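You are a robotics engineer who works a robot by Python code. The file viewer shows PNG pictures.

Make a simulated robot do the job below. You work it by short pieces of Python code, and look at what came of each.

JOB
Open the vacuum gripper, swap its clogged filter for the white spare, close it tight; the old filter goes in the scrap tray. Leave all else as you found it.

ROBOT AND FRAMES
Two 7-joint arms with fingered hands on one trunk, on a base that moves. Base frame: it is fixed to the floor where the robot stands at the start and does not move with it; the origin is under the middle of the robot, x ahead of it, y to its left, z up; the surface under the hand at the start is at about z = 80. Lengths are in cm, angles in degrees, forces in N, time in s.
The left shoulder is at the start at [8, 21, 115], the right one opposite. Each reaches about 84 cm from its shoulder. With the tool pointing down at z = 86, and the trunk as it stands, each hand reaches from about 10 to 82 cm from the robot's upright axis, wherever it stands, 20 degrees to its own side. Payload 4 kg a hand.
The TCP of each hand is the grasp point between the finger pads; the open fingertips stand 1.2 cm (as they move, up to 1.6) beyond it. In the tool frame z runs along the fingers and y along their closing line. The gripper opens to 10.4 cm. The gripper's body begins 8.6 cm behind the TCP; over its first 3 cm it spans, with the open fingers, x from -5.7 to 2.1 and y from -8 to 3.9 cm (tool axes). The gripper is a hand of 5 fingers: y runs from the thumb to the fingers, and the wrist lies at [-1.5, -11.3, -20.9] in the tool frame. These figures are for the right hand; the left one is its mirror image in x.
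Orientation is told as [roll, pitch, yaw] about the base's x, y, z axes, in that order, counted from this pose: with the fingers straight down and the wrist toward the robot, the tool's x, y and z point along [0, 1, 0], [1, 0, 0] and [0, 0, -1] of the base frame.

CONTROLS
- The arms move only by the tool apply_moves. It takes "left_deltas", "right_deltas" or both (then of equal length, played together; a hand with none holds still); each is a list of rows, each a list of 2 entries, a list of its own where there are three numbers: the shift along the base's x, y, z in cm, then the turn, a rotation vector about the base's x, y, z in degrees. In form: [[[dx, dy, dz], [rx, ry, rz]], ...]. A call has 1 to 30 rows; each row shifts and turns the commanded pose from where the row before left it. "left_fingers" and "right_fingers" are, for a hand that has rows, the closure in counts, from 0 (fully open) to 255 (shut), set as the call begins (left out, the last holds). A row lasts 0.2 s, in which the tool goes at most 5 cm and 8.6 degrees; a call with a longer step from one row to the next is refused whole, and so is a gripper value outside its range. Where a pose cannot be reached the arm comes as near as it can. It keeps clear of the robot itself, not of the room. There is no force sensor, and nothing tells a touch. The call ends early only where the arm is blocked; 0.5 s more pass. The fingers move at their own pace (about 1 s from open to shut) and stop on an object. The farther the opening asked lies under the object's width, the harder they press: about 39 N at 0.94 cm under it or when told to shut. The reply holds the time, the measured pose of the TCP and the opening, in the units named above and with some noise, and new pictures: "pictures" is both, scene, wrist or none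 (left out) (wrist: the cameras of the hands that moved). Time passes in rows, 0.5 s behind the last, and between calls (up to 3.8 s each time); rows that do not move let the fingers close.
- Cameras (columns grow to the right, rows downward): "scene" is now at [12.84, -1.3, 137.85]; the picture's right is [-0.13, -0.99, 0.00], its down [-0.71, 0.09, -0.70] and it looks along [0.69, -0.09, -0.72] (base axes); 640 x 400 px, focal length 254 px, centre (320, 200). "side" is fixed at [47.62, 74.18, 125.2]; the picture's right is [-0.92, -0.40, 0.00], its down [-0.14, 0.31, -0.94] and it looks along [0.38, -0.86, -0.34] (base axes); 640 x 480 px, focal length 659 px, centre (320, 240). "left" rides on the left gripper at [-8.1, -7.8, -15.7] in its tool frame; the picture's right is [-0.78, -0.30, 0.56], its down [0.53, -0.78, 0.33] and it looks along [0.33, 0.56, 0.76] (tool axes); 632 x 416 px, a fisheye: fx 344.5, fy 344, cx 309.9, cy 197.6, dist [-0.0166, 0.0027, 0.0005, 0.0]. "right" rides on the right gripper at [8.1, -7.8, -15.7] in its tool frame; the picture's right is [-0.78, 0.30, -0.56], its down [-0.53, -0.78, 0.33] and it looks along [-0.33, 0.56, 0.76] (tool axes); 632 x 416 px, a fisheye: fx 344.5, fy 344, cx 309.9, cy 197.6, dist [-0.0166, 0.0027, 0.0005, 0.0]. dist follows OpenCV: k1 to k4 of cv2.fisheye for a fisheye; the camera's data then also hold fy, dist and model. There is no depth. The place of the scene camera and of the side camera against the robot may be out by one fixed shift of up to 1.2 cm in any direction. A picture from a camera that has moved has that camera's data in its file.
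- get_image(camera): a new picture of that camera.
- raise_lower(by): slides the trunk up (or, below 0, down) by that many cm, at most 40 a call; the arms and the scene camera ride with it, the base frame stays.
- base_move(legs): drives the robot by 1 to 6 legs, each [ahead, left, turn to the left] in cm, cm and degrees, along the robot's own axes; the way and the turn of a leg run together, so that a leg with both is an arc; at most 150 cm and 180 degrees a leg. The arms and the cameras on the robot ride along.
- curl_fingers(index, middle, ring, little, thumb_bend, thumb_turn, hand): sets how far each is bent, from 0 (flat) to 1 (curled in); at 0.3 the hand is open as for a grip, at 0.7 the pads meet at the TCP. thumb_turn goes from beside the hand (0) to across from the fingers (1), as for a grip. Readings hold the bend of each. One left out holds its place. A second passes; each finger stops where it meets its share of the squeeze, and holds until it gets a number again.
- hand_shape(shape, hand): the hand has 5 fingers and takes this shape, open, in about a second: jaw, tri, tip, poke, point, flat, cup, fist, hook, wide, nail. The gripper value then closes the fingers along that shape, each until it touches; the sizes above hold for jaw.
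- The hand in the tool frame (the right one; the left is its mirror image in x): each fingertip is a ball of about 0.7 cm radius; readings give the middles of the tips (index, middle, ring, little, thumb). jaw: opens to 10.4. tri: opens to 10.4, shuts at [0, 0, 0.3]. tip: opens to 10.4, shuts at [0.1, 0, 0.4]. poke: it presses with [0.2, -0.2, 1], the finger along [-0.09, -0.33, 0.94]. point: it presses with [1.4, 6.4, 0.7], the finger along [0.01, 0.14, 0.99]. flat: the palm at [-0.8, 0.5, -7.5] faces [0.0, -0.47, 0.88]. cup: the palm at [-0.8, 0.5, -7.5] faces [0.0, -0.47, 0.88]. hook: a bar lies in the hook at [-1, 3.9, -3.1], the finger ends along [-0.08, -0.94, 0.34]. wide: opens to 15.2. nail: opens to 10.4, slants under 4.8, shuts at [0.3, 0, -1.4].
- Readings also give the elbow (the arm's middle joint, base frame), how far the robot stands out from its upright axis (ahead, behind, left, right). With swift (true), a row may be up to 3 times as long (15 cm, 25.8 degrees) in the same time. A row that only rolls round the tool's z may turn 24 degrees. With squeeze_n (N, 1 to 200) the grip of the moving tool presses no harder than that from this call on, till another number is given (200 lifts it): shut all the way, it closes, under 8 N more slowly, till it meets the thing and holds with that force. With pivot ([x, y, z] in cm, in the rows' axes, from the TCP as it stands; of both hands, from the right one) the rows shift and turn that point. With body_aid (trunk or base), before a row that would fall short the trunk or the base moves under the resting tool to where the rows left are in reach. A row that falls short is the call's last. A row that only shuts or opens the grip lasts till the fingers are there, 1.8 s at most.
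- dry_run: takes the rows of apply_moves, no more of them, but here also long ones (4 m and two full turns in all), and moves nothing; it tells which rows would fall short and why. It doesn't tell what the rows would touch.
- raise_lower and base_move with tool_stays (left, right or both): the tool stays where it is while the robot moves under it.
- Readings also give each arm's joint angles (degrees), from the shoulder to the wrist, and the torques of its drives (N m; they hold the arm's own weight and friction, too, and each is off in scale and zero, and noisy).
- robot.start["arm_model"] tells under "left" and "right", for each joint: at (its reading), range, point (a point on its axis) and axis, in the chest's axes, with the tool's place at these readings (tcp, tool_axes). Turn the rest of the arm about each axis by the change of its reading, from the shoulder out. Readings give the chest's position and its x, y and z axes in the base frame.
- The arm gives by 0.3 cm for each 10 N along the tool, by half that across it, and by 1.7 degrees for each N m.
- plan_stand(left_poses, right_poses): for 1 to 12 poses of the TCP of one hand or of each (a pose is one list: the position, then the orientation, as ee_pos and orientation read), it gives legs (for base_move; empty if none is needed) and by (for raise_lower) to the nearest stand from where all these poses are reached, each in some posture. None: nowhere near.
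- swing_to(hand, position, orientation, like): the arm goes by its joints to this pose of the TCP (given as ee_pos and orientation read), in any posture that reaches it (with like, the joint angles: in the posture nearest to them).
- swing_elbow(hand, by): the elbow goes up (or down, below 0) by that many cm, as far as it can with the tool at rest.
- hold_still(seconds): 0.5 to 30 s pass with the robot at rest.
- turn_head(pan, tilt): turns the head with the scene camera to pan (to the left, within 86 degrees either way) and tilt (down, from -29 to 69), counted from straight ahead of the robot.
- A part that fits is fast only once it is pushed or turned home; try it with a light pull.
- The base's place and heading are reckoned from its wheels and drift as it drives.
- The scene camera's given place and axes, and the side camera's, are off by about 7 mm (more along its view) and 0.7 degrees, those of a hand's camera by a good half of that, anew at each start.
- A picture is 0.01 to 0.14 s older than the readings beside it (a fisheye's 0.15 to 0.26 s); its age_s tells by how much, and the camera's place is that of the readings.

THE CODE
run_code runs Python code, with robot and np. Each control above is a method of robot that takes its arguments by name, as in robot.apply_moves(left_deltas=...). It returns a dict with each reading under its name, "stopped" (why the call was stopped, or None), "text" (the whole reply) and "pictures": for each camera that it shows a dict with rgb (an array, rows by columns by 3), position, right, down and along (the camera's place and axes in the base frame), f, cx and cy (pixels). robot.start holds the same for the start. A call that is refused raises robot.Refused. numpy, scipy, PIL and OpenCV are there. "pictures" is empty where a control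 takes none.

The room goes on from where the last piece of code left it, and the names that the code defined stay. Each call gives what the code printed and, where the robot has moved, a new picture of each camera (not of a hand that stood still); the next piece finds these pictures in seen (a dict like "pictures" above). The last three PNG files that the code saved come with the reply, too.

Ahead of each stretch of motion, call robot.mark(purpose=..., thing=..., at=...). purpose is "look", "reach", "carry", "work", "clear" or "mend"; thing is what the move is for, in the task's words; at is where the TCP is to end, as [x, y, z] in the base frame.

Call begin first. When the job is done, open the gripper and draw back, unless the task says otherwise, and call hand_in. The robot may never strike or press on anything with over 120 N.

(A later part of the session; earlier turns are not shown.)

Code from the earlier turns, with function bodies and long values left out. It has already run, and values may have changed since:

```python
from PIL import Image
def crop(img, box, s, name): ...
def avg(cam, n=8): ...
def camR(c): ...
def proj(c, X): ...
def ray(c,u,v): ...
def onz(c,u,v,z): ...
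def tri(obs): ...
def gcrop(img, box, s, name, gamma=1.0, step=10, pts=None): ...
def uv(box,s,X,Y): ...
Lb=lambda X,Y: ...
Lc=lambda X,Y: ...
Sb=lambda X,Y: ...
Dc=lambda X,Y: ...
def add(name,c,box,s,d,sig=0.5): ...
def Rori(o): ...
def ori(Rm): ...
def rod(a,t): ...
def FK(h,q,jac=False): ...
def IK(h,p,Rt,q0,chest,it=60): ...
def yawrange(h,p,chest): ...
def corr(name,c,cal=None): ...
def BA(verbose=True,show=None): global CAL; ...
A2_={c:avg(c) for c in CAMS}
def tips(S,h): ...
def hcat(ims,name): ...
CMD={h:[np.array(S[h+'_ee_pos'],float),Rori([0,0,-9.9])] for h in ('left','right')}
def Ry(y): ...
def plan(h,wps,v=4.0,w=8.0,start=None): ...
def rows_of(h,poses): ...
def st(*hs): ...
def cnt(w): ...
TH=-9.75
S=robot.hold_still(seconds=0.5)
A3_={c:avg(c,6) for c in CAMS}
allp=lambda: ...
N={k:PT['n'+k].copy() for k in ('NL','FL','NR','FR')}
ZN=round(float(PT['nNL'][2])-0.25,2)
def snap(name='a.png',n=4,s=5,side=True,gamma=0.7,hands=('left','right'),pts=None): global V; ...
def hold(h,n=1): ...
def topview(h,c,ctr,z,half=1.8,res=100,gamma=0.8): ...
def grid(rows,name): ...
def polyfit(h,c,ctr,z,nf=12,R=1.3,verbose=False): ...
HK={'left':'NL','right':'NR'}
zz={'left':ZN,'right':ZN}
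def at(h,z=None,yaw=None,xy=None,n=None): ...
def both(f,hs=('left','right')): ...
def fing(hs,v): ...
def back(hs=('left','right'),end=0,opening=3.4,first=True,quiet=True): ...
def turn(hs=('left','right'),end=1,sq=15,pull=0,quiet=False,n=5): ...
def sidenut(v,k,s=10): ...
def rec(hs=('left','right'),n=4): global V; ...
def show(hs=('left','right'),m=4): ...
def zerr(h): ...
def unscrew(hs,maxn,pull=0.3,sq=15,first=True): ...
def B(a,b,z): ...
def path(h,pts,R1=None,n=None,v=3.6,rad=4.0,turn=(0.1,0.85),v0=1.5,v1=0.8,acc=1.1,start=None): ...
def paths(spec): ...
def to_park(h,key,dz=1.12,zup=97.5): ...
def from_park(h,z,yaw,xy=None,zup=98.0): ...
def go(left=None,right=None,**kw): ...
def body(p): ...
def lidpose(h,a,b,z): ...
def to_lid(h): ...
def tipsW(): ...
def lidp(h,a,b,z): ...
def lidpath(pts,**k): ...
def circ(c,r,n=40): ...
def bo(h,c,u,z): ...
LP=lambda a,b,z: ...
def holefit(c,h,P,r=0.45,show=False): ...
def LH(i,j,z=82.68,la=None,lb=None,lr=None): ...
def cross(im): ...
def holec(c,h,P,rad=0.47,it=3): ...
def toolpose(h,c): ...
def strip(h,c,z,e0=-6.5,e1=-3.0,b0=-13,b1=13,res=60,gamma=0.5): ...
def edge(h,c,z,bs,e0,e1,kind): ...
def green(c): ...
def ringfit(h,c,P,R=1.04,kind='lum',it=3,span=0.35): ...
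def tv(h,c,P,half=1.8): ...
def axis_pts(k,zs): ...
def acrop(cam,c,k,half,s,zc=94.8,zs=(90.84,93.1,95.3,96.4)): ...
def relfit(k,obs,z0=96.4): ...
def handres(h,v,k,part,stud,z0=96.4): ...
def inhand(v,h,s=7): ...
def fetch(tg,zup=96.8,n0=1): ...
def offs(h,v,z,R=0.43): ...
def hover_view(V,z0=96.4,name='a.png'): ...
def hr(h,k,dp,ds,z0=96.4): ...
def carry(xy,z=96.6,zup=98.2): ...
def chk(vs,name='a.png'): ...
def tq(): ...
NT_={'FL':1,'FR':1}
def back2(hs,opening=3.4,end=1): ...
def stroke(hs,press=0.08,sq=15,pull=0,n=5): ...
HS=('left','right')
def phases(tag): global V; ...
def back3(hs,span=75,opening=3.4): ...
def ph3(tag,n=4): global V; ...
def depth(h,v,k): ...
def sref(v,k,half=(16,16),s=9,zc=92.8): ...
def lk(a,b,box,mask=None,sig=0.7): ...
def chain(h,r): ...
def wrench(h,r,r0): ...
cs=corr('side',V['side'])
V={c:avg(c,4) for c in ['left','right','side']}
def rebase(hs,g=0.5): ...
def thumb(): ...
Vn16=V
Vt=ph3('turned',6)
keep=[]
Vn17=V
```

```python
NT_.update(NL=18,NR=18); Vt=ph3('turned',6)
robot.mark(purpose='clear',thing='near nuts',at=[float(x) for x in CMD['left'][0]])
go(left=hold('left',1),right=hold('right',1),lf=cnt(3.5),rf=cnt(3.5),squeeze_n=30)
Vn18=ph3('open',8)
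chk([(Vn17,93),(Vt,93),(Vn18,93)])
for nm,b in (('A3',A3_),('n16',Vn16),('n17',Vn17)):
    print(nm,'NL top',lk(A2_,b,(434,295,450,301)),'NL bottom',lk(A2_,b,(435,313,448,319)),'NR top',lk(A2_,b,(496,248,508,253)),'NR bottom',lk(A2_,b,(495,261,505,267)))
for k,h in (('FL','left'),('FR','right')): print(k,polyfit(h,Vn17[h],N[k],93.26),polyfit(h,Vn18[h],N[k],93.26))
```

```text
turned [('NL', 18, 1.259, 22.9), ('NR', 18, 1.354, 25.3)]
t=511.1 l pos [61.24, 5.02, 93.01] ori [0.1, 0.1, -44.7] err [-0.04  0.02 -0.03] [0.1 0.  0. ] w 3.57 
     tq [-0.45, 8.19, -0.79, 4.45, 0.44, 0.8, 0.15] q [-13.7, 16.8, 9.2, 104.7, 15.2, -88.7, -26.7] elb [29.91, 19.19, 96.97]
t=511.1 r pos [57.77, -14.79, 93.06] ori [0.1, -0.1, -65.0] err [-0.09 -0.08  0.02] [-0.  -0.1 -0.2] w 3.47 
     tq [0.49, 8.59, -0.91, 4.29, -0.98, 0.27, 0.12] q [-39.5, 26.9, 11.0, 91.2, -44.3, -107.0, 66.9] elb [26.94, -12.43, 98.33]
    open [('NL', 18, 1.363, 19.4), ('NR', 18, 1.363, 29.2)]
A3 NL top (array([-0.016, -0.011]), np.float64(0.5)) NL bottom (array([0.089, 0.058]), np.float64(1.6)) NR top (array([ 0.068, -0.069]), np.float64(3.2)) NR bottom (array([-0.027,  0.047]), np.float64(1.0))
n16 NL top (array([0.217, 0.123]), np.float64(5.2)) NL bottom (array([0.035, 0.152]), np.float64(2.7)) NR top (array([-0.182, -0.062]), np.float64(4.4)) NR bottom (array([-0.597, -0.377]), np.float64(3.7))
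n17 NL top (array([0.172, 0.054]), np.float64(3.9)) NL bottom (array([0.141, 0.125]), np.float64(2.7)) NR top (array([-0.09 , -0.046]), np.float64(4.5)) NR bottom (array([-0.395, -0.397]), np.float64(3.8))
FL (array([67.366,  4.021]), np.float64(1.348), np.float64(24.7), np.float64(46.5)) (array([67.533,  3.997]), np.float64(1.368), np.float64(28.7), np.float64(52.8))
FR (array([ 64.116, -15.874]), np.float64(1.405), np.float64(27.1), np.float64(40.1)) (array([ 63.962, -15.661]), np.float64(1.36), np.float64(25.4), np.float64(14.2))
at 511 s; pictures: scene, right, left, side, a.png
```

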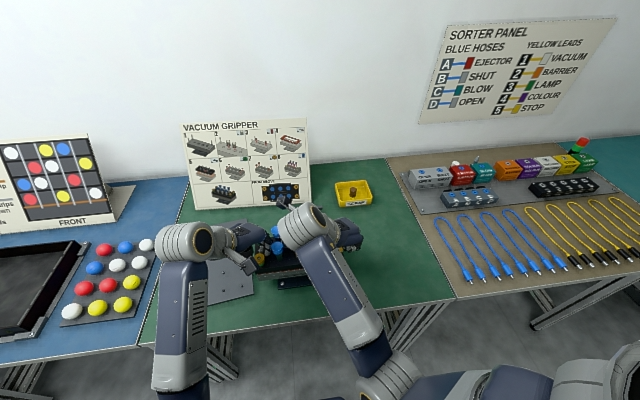

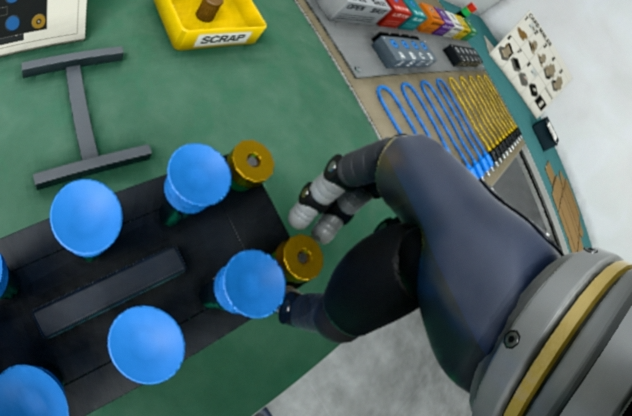

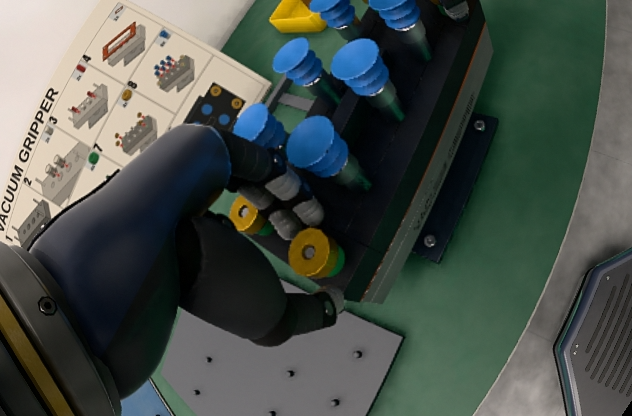

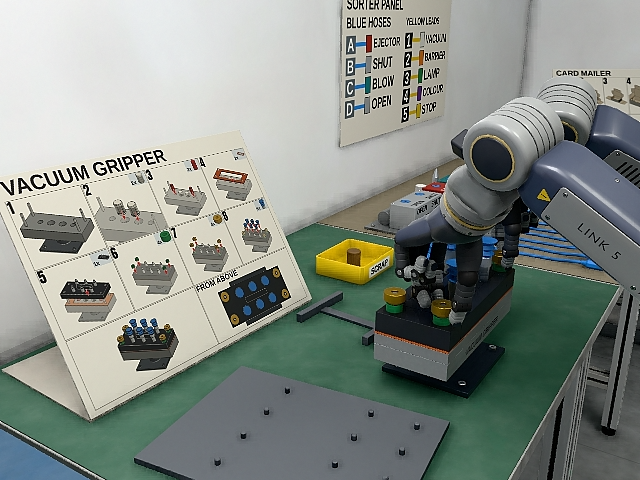

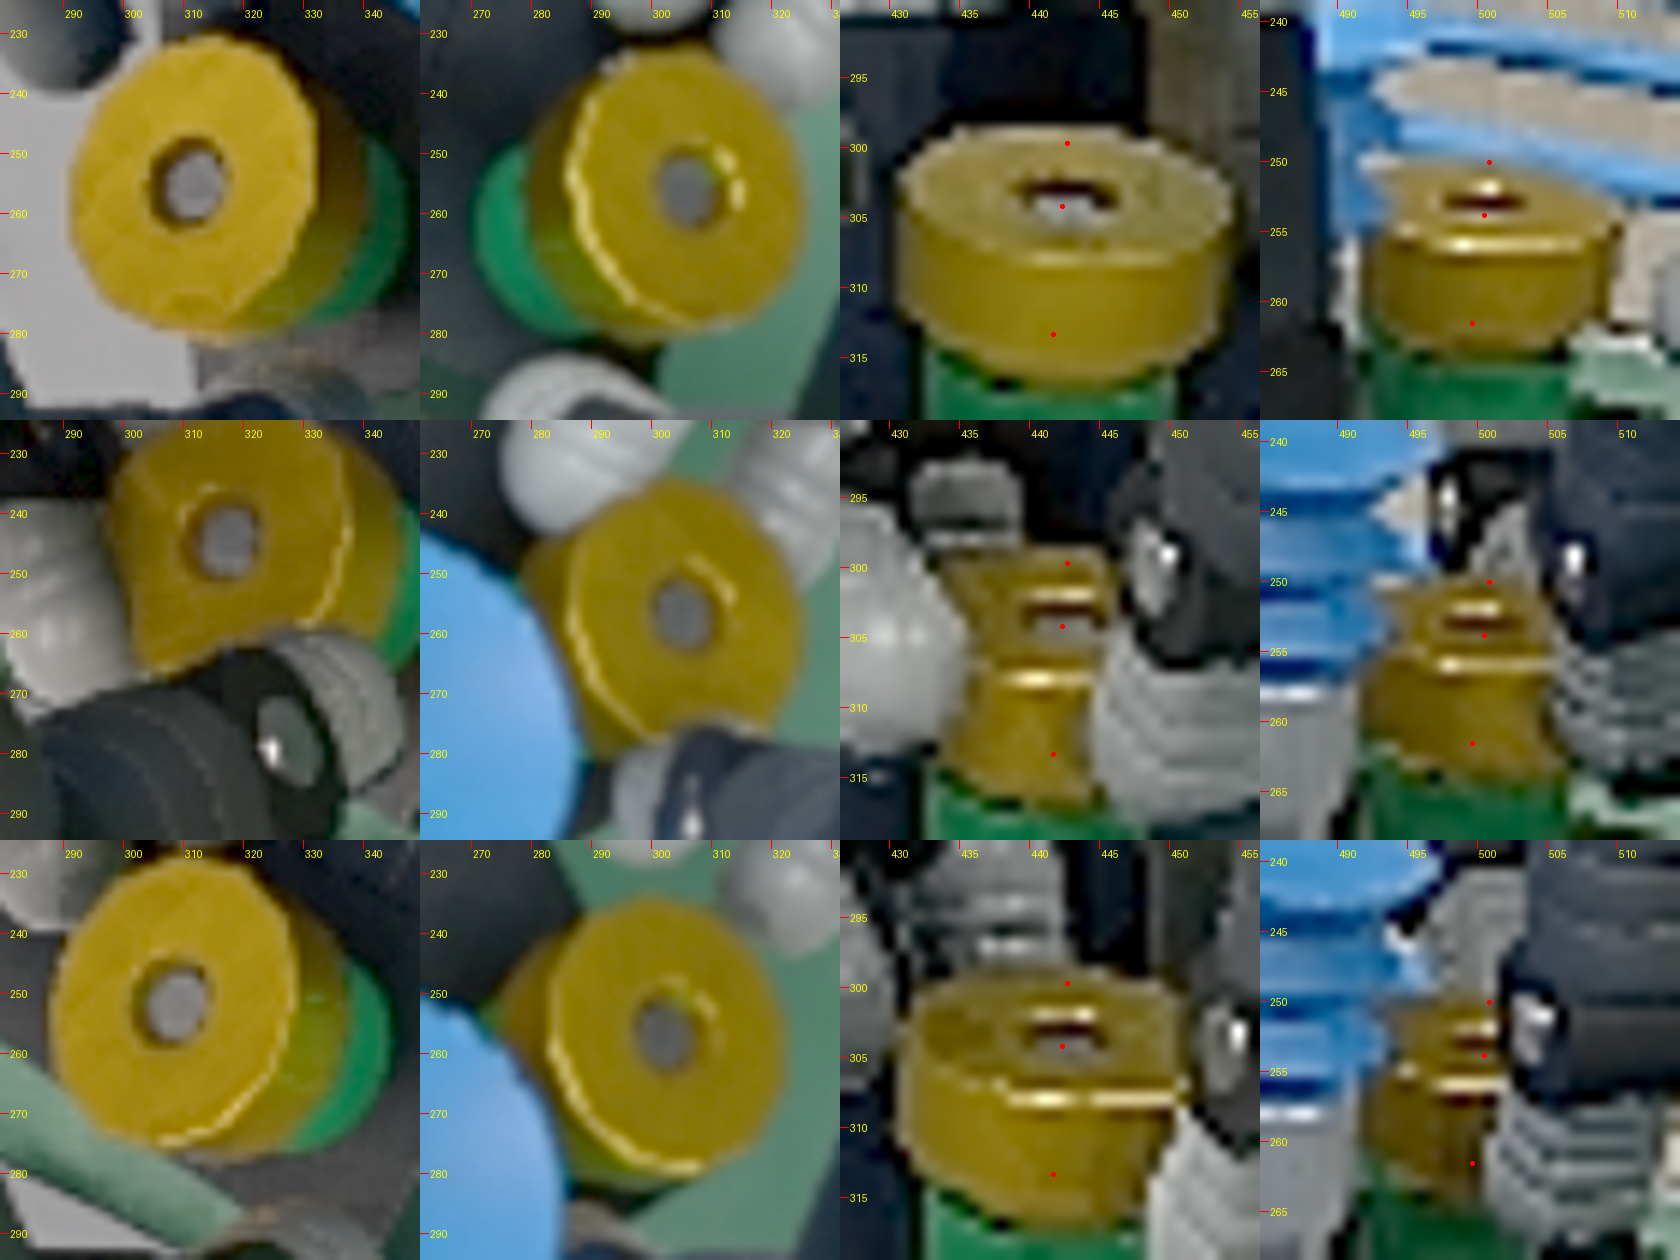

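```python
fin={'left':B(-13,17,104),'right':B(-13,-17,104)}
spec={h:(([np.r_[CMD[h][0][:2],99.5],fin[h]],Ry(TH)),dict(rad=2.5,turn=(0.3,0.95),v=3.2,v0=1.0)) for h in fin}
PP=paths(spec)
for h in PP: print(h,[body(p).tolist() for p,_ in PP[h]])
r=go(**PP,dry=True); assert 'every row is in reach' in r['text']
robot.mark(purpose='clear',thing='vacuum gripper',at=[float(x) for x in fin['left']])
go(**PP)
V={c:avg(c,8) for c in ['left','right','side','scene']}; AF=V
hcat([gcrop(v['side']['rgb'],(300,200,540,410),3.6,None,gamma=0.7,step=20) for v in (AF,A2_)],'s.png')
gcrop(V['scene']['rgb'],(130,100,470,330),4,'a.png',gamma=0.8,step=20)
hcat([gcrop(V[h]['rgb'],(0,0,632,416),1.4,None,gamma=0.7,step=0) for h in HS],'b.png')
```

```text
left [[-3.15, 9.99, 93.92], [-3.15, 9.99, 95.44], [-3.18, 10.01, 97.61], [-4.1, 10.67, 99.72], [-5.91, 11.95, 100.76], [-7.78, 13.28, 101.62], [-9.42, 14.45, 102.37], [-10.76, 15.41, 102.98], [-11.81, 16.15, 103.46], [-12.55, 16.68, 103.8], [-13.0, 17.0, 104.0]]
right [[-3.17, -10.02, 93.91], [-3.17, -10.02, 95.43], [-3.21, -10.04, 97.6], [-4.12, -10.69, 99.72], [-5.93, -11.97, 100.76], [-7.79, -13.3, 101.61], [-9.43, -14.46, 102.36], [-10.77, -15.41, 102.98], [-11.81, -16.15, 103.46], [-12.55, -16.68, 103.8], [-13.0, -17.0, 104.0]]
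every row is in reach
left fingertips at the last pose, as now bent (base frame): [[55.0, 12.4, 103.6], [55.3, 14.1, 103.6], [52.4, 16.2, 109.6], [52.5, 17.3, 110.3], [50.1, 14.0, 103.7]]
right fingertips at the last pose, as now bent (base frame): [[49.6, -19.5, 103.7], [49.4, -21.3, 103.6], [45.9, -22.3, 109.7], [45.7, -23.4, 110.3], [44.5, -19.5, 103.8]]
t=514.1 l pos [52.87, 13.76, 103.94] ori [0.1, 0.0, -10.0] err [ 0.12  0.18 -0.06] [ 0.1 -0.  -0.2] w 3.6 
     tq [-0.15, 6.25, -1.81, 1.54, 0.19, 0.89, 0.09] q [-44.3, 23.9, 40.1, 136.3, -17.9, -115.3, -12.1] elb [29.28, 13.13, 98.0]
t=514.1 r pos [47.08, -19.94, 103.95] ori [-0.1, 0.0, -9.7] err [ 0.08 -0.01 -0.05] [-0.1  0.   0. ] w 3.47 
     tq [1.0, 5.78, -1.52, 2.06, -0.03, 0.7, 0.2] q [-44.1, 23.8, 39.7, 136.2, -17.6, -115.3, -11.6] elb [24.78, -11.74, 98.01]
at 514 s; pictures: scene, right, left, side, s.png, a.png, b.png
```

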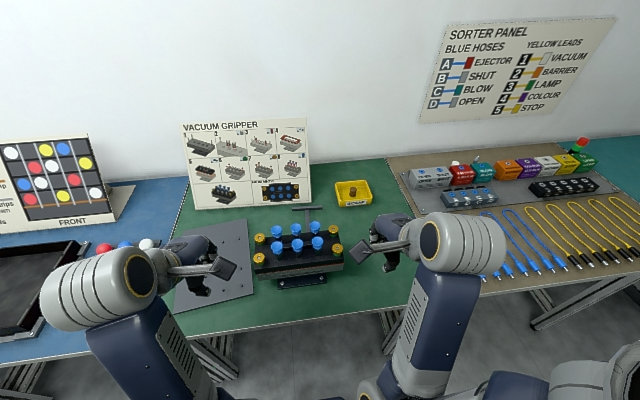

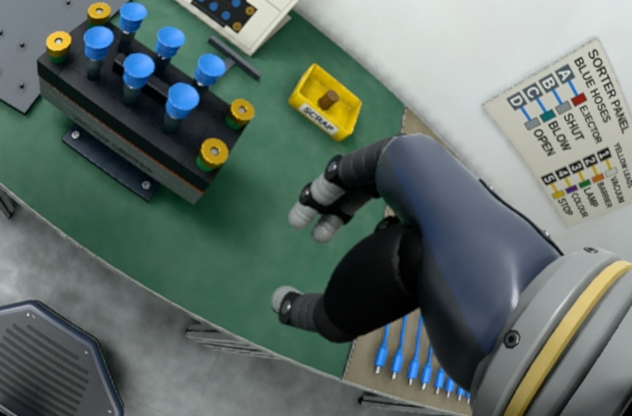

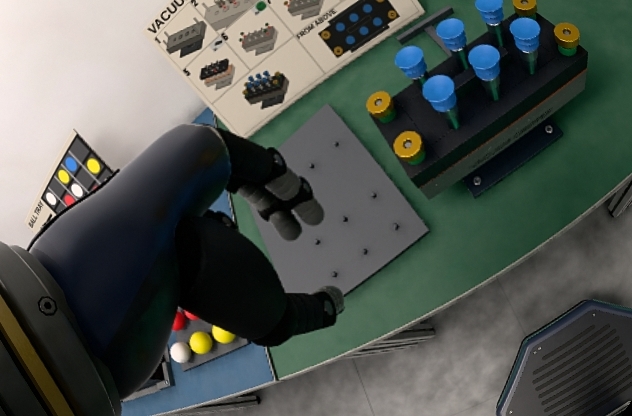

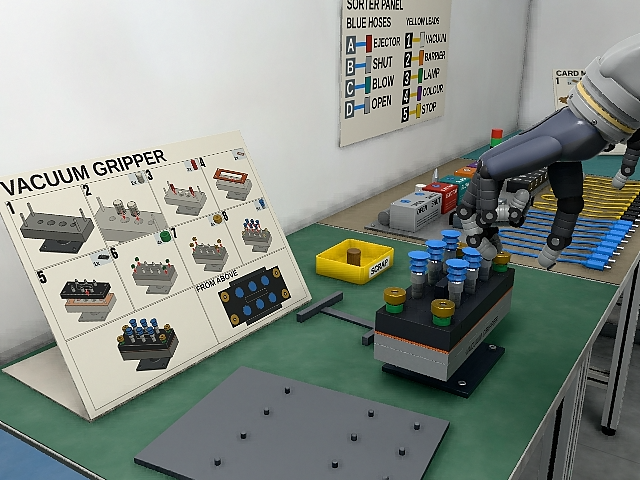

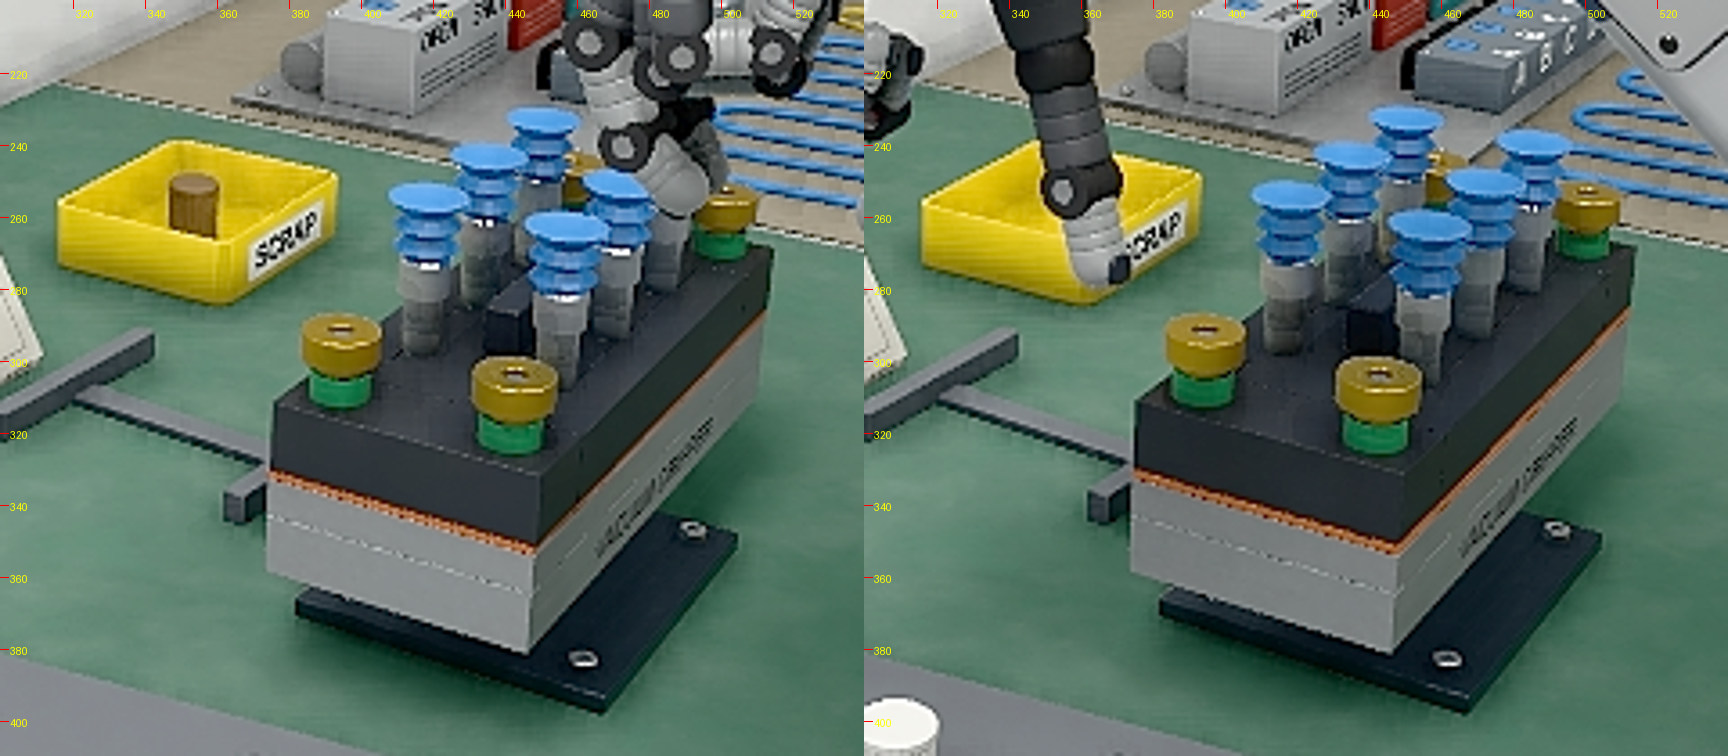

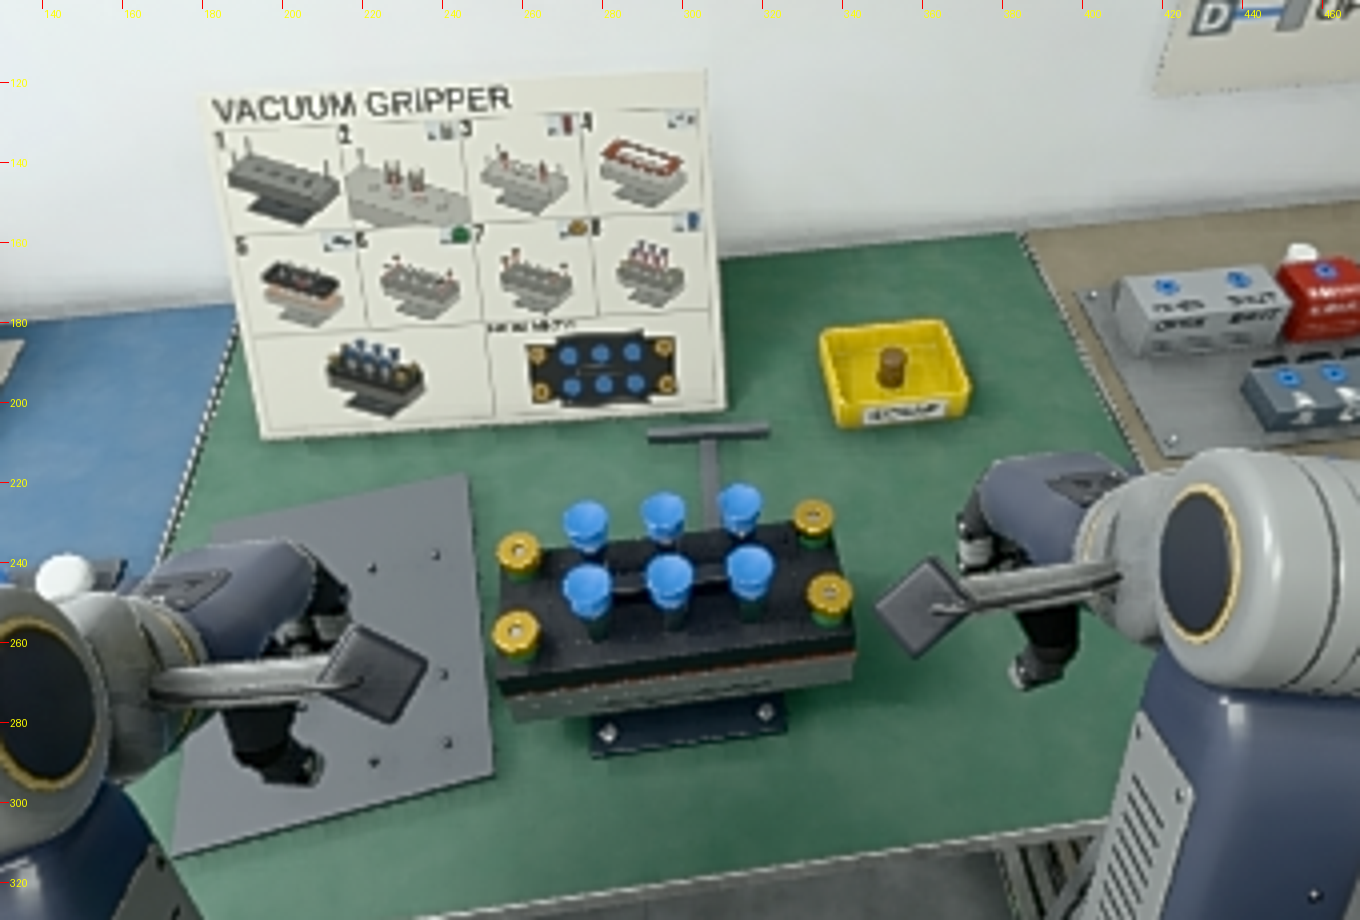

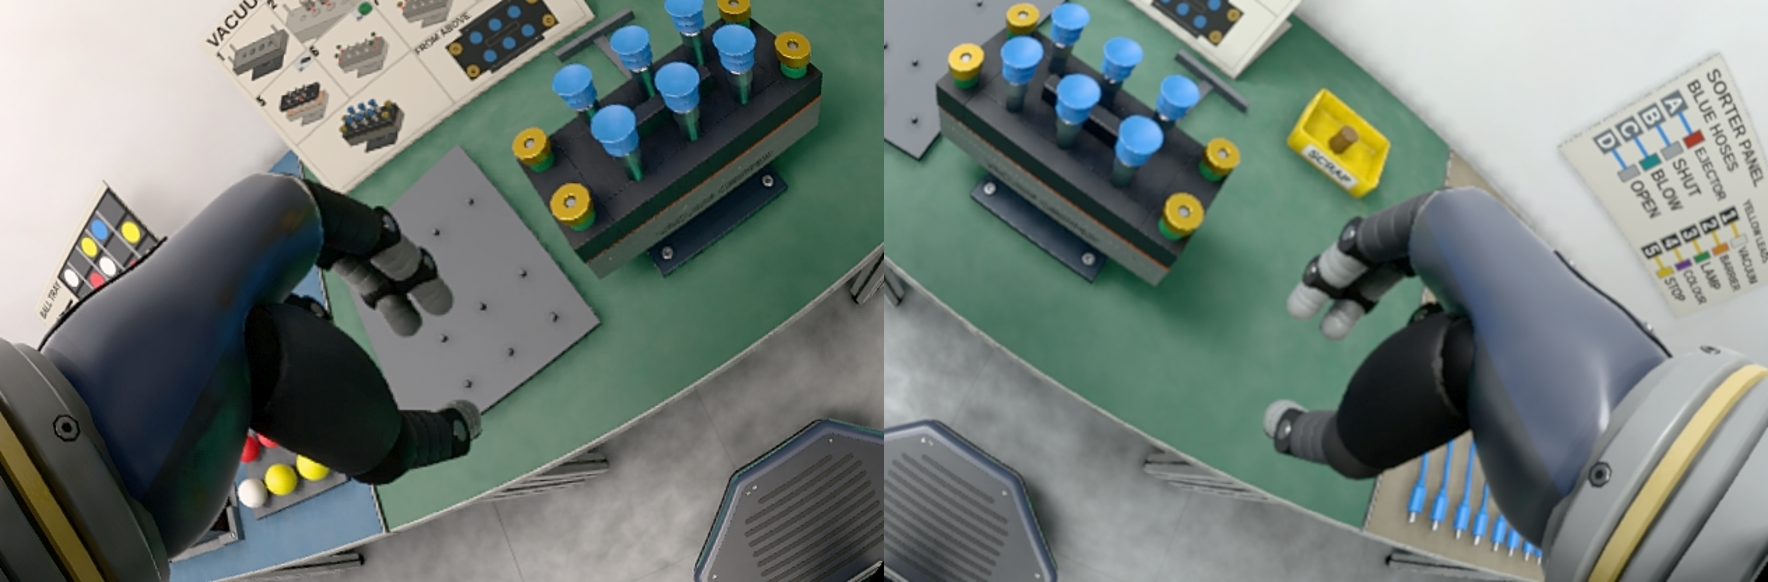

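```python
print('FL',lk(A2_,AF,(387,283,401,289)),'NL',lk(A2_,AF,(434,295,450,301)),'NR',lk(A2_,AF,(497,248,509,254)),'lid corner',lk(A2_,AF,(372,305,384,330)),'lid front',lk(A2_,AF,(440,326,460,348)))
for i in (1,-1):
    for j in (1,0,-1):
        u=proj(cs,B(2.5*i,5*j,96.56))[0]; print('cup',i,j,lk(A2_,AF,(int(u[0])-12,int(u[1])-6,int(u[0])+12,int(u[1])+8)))
print('tray',lk(robot.start['pictures'],AF,(312,250,335,275)),'plate',lk(A2_,AF,(225,360,265,385)),'sheet',lk(A2_,AF,(80,380,120,425)))
for k,h in (('FL','left'),('NL','left'),('FR','right'),('NR','right')): print(k,polyfit(h,AF[h],N[k],93.26))
d=np.abs(AF['side']['rgb'].astype(float)-robot.start['pictures']['side']['rgb'].astype(float)).max(2)
hcat([Image.fromarray(robot.start['pictures']['side']['rgb']),Image.fromarray(AF['side']['rgb']),Image.fromarray(np.clip(d*3,0,255).astype(np.uint8)).convert('RGB')],'a.png')
hcat([gcrop(v['side']['rgb'],(400,222,510,312),7,None,gamma=0.7,step=10) for v in (AF,A2_)],'b.png')
hcat([Image.fromarray(robot.start['pictures']['scene']['rgb']),Image.fromarray(AF['scene']['rgb'])],'s.png')
```

```text
FL (array([0.042, 0.055]), np.float64(1.2)) NL (array([-0.189, -0.003]), np.float64(3.2)) NR (array([2.49, 0.82]), np.float64(15.7)) lid corner (array([0.309, 0.382]), np.float64(3.8)) lid front (array([0.441, 0.187]), np.float64(3.1))
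cup 1 1 (array([0.524, 0.487]), np.float64(6.7))
cup 1 0 (array([0.19 , 0.186]), np.float64(6.4))
cup 1 -1 (array([0.406, 0.321]), np.float64(5.0))
cup -1 1 (array([0.259, 0.307]), np.float64(8.1))
cup -1 0 (array([-0.515,  0.427]), np.float64(23.7))
cup -1 -1 (array([2.548, 1.341]), np.float64(33.5))
tray (array([-0.059,  0.018]), np.float64(2.3)) plate (array([ 0.107, -0.012]), np.float64(0.8)) sheet (array([0.036, 0.055]), np.float64(3.2))
FL (array([67.511,  3.897]), np.float64(1.364), np.float64(27.2), np.float64(27.7))
NL (array([61.42 ,  4.941]), np.float64(1.369), np.float64(20.7), np.float64(17.8))
FR (array([ 63.838, -15.847]), np.float64(1.362), np.float64(22.7), np.float64(34.8))
NR (array([ 57.745, -14.795]), np.float64(1.39), np.float64(28.7), np.float64(21.1))
at 514 s; pictures: a.png, b.png, s.png
```

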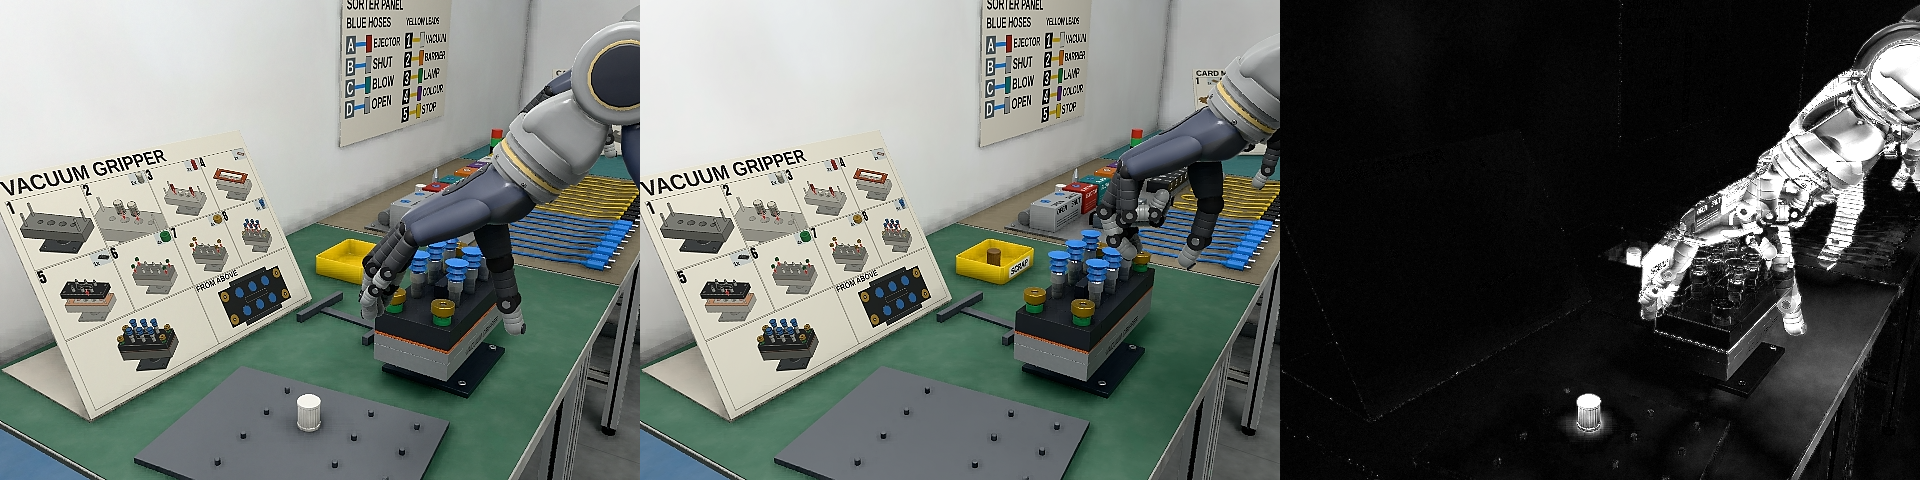

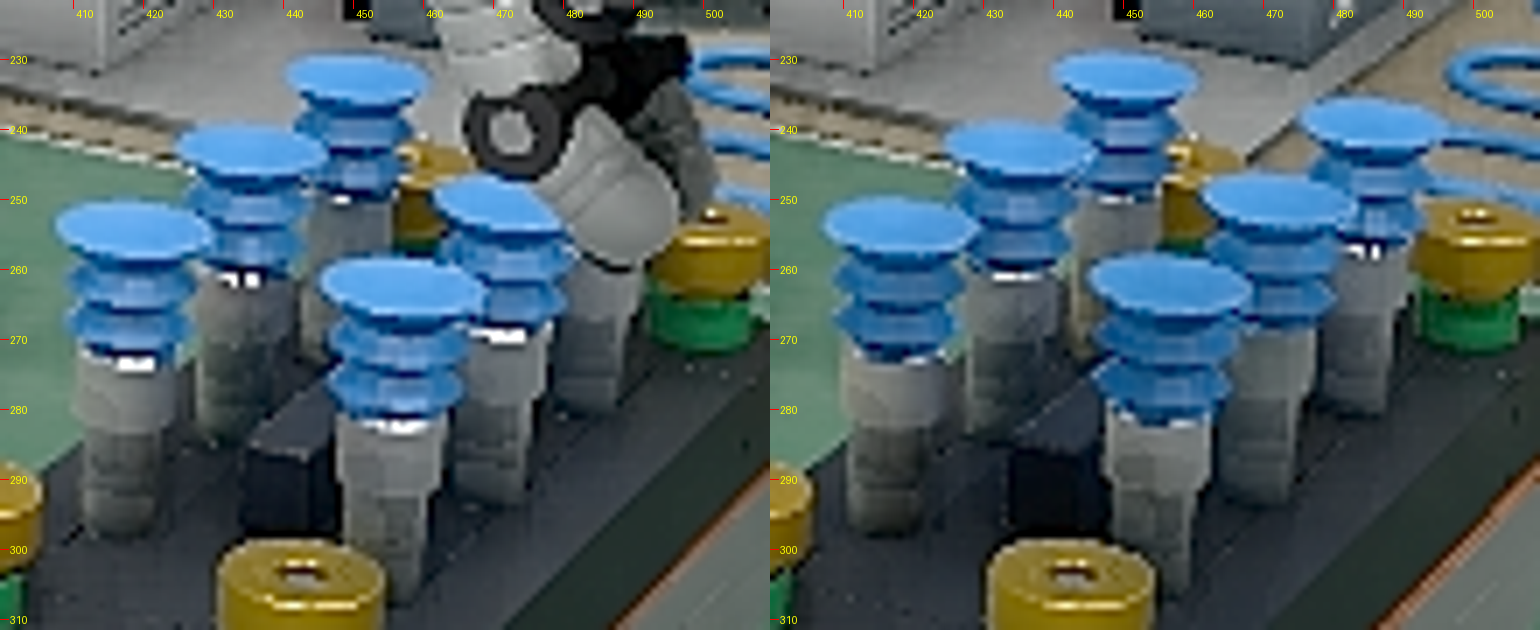

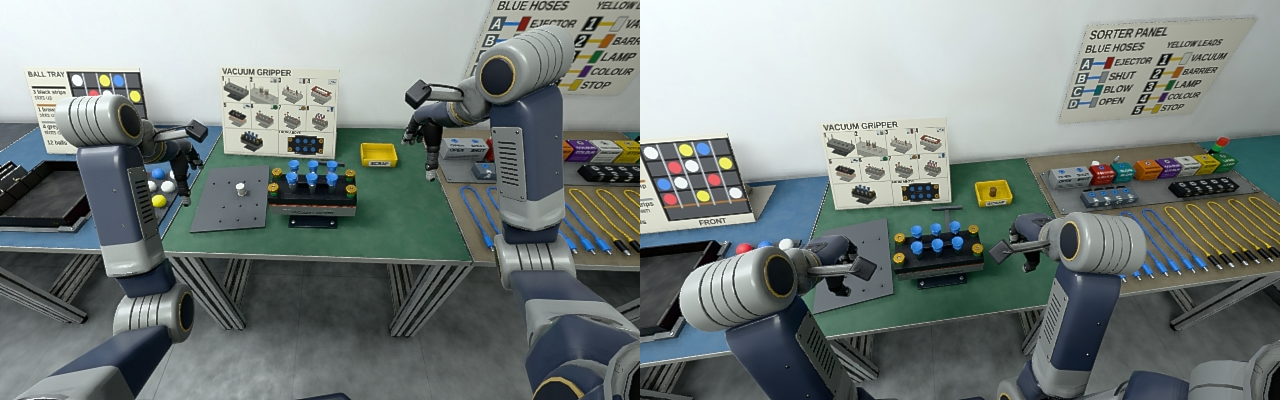

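```python
robot.mark(purpose='clear',thing='vacuum gripper',at=[float(x) for x in CMD['left'][0]])
go(left=hold('left',1),right=hold('right',1),lf=0,rf=0)
```

```text
t=519.9 l pos [52.81, 13.62, 103.98] ori [0.1, 0.0, -10.1] err [ 0.06  0.04 -0.02] [ 0.1 -0.  -0.3] w 9.63 
     tq [-0.93, 6.0, -1.9, 2.13, 0.17, 0.84, 0.15] q [-44.4, 23.7, 39.9, 136.4, -18.0, -115.4, -11.9] elb [29.38, 13.18, 98.09]
t=519.9 r pos [47.09, -19.93, 103.95] ori [0.0, -0.1, -9.7] err [ 0.09 -0.   -0.05] [-0.  -0.1  0. ] w 9.66 
     tq [0.32, 5.38, -1.03, 2.38, 0.02, 0.73, 0.15] q [-44.0, 23.7, 39.5, 136.1, -17.7, -115.3, -11.5] elb [24.78, -11.74, 98.01]
at 520 s; pictures: scene, right, left, side
```

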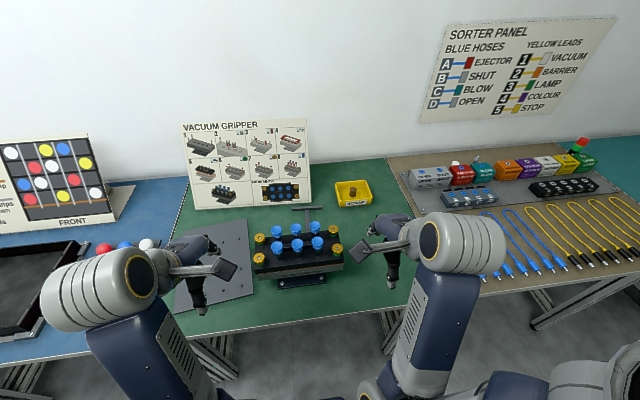

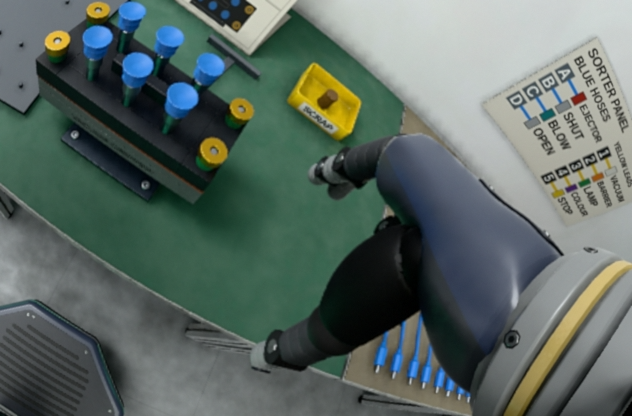

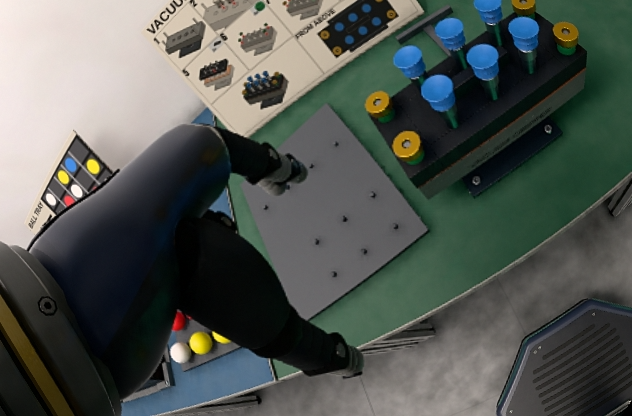

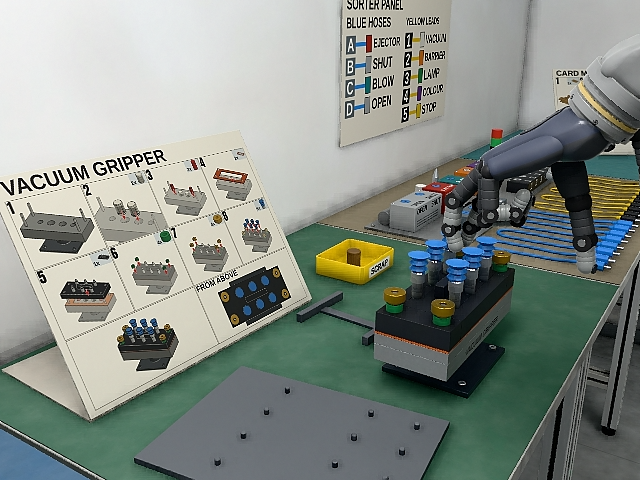

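Request:
hand_in()

```text
Handed in.
```

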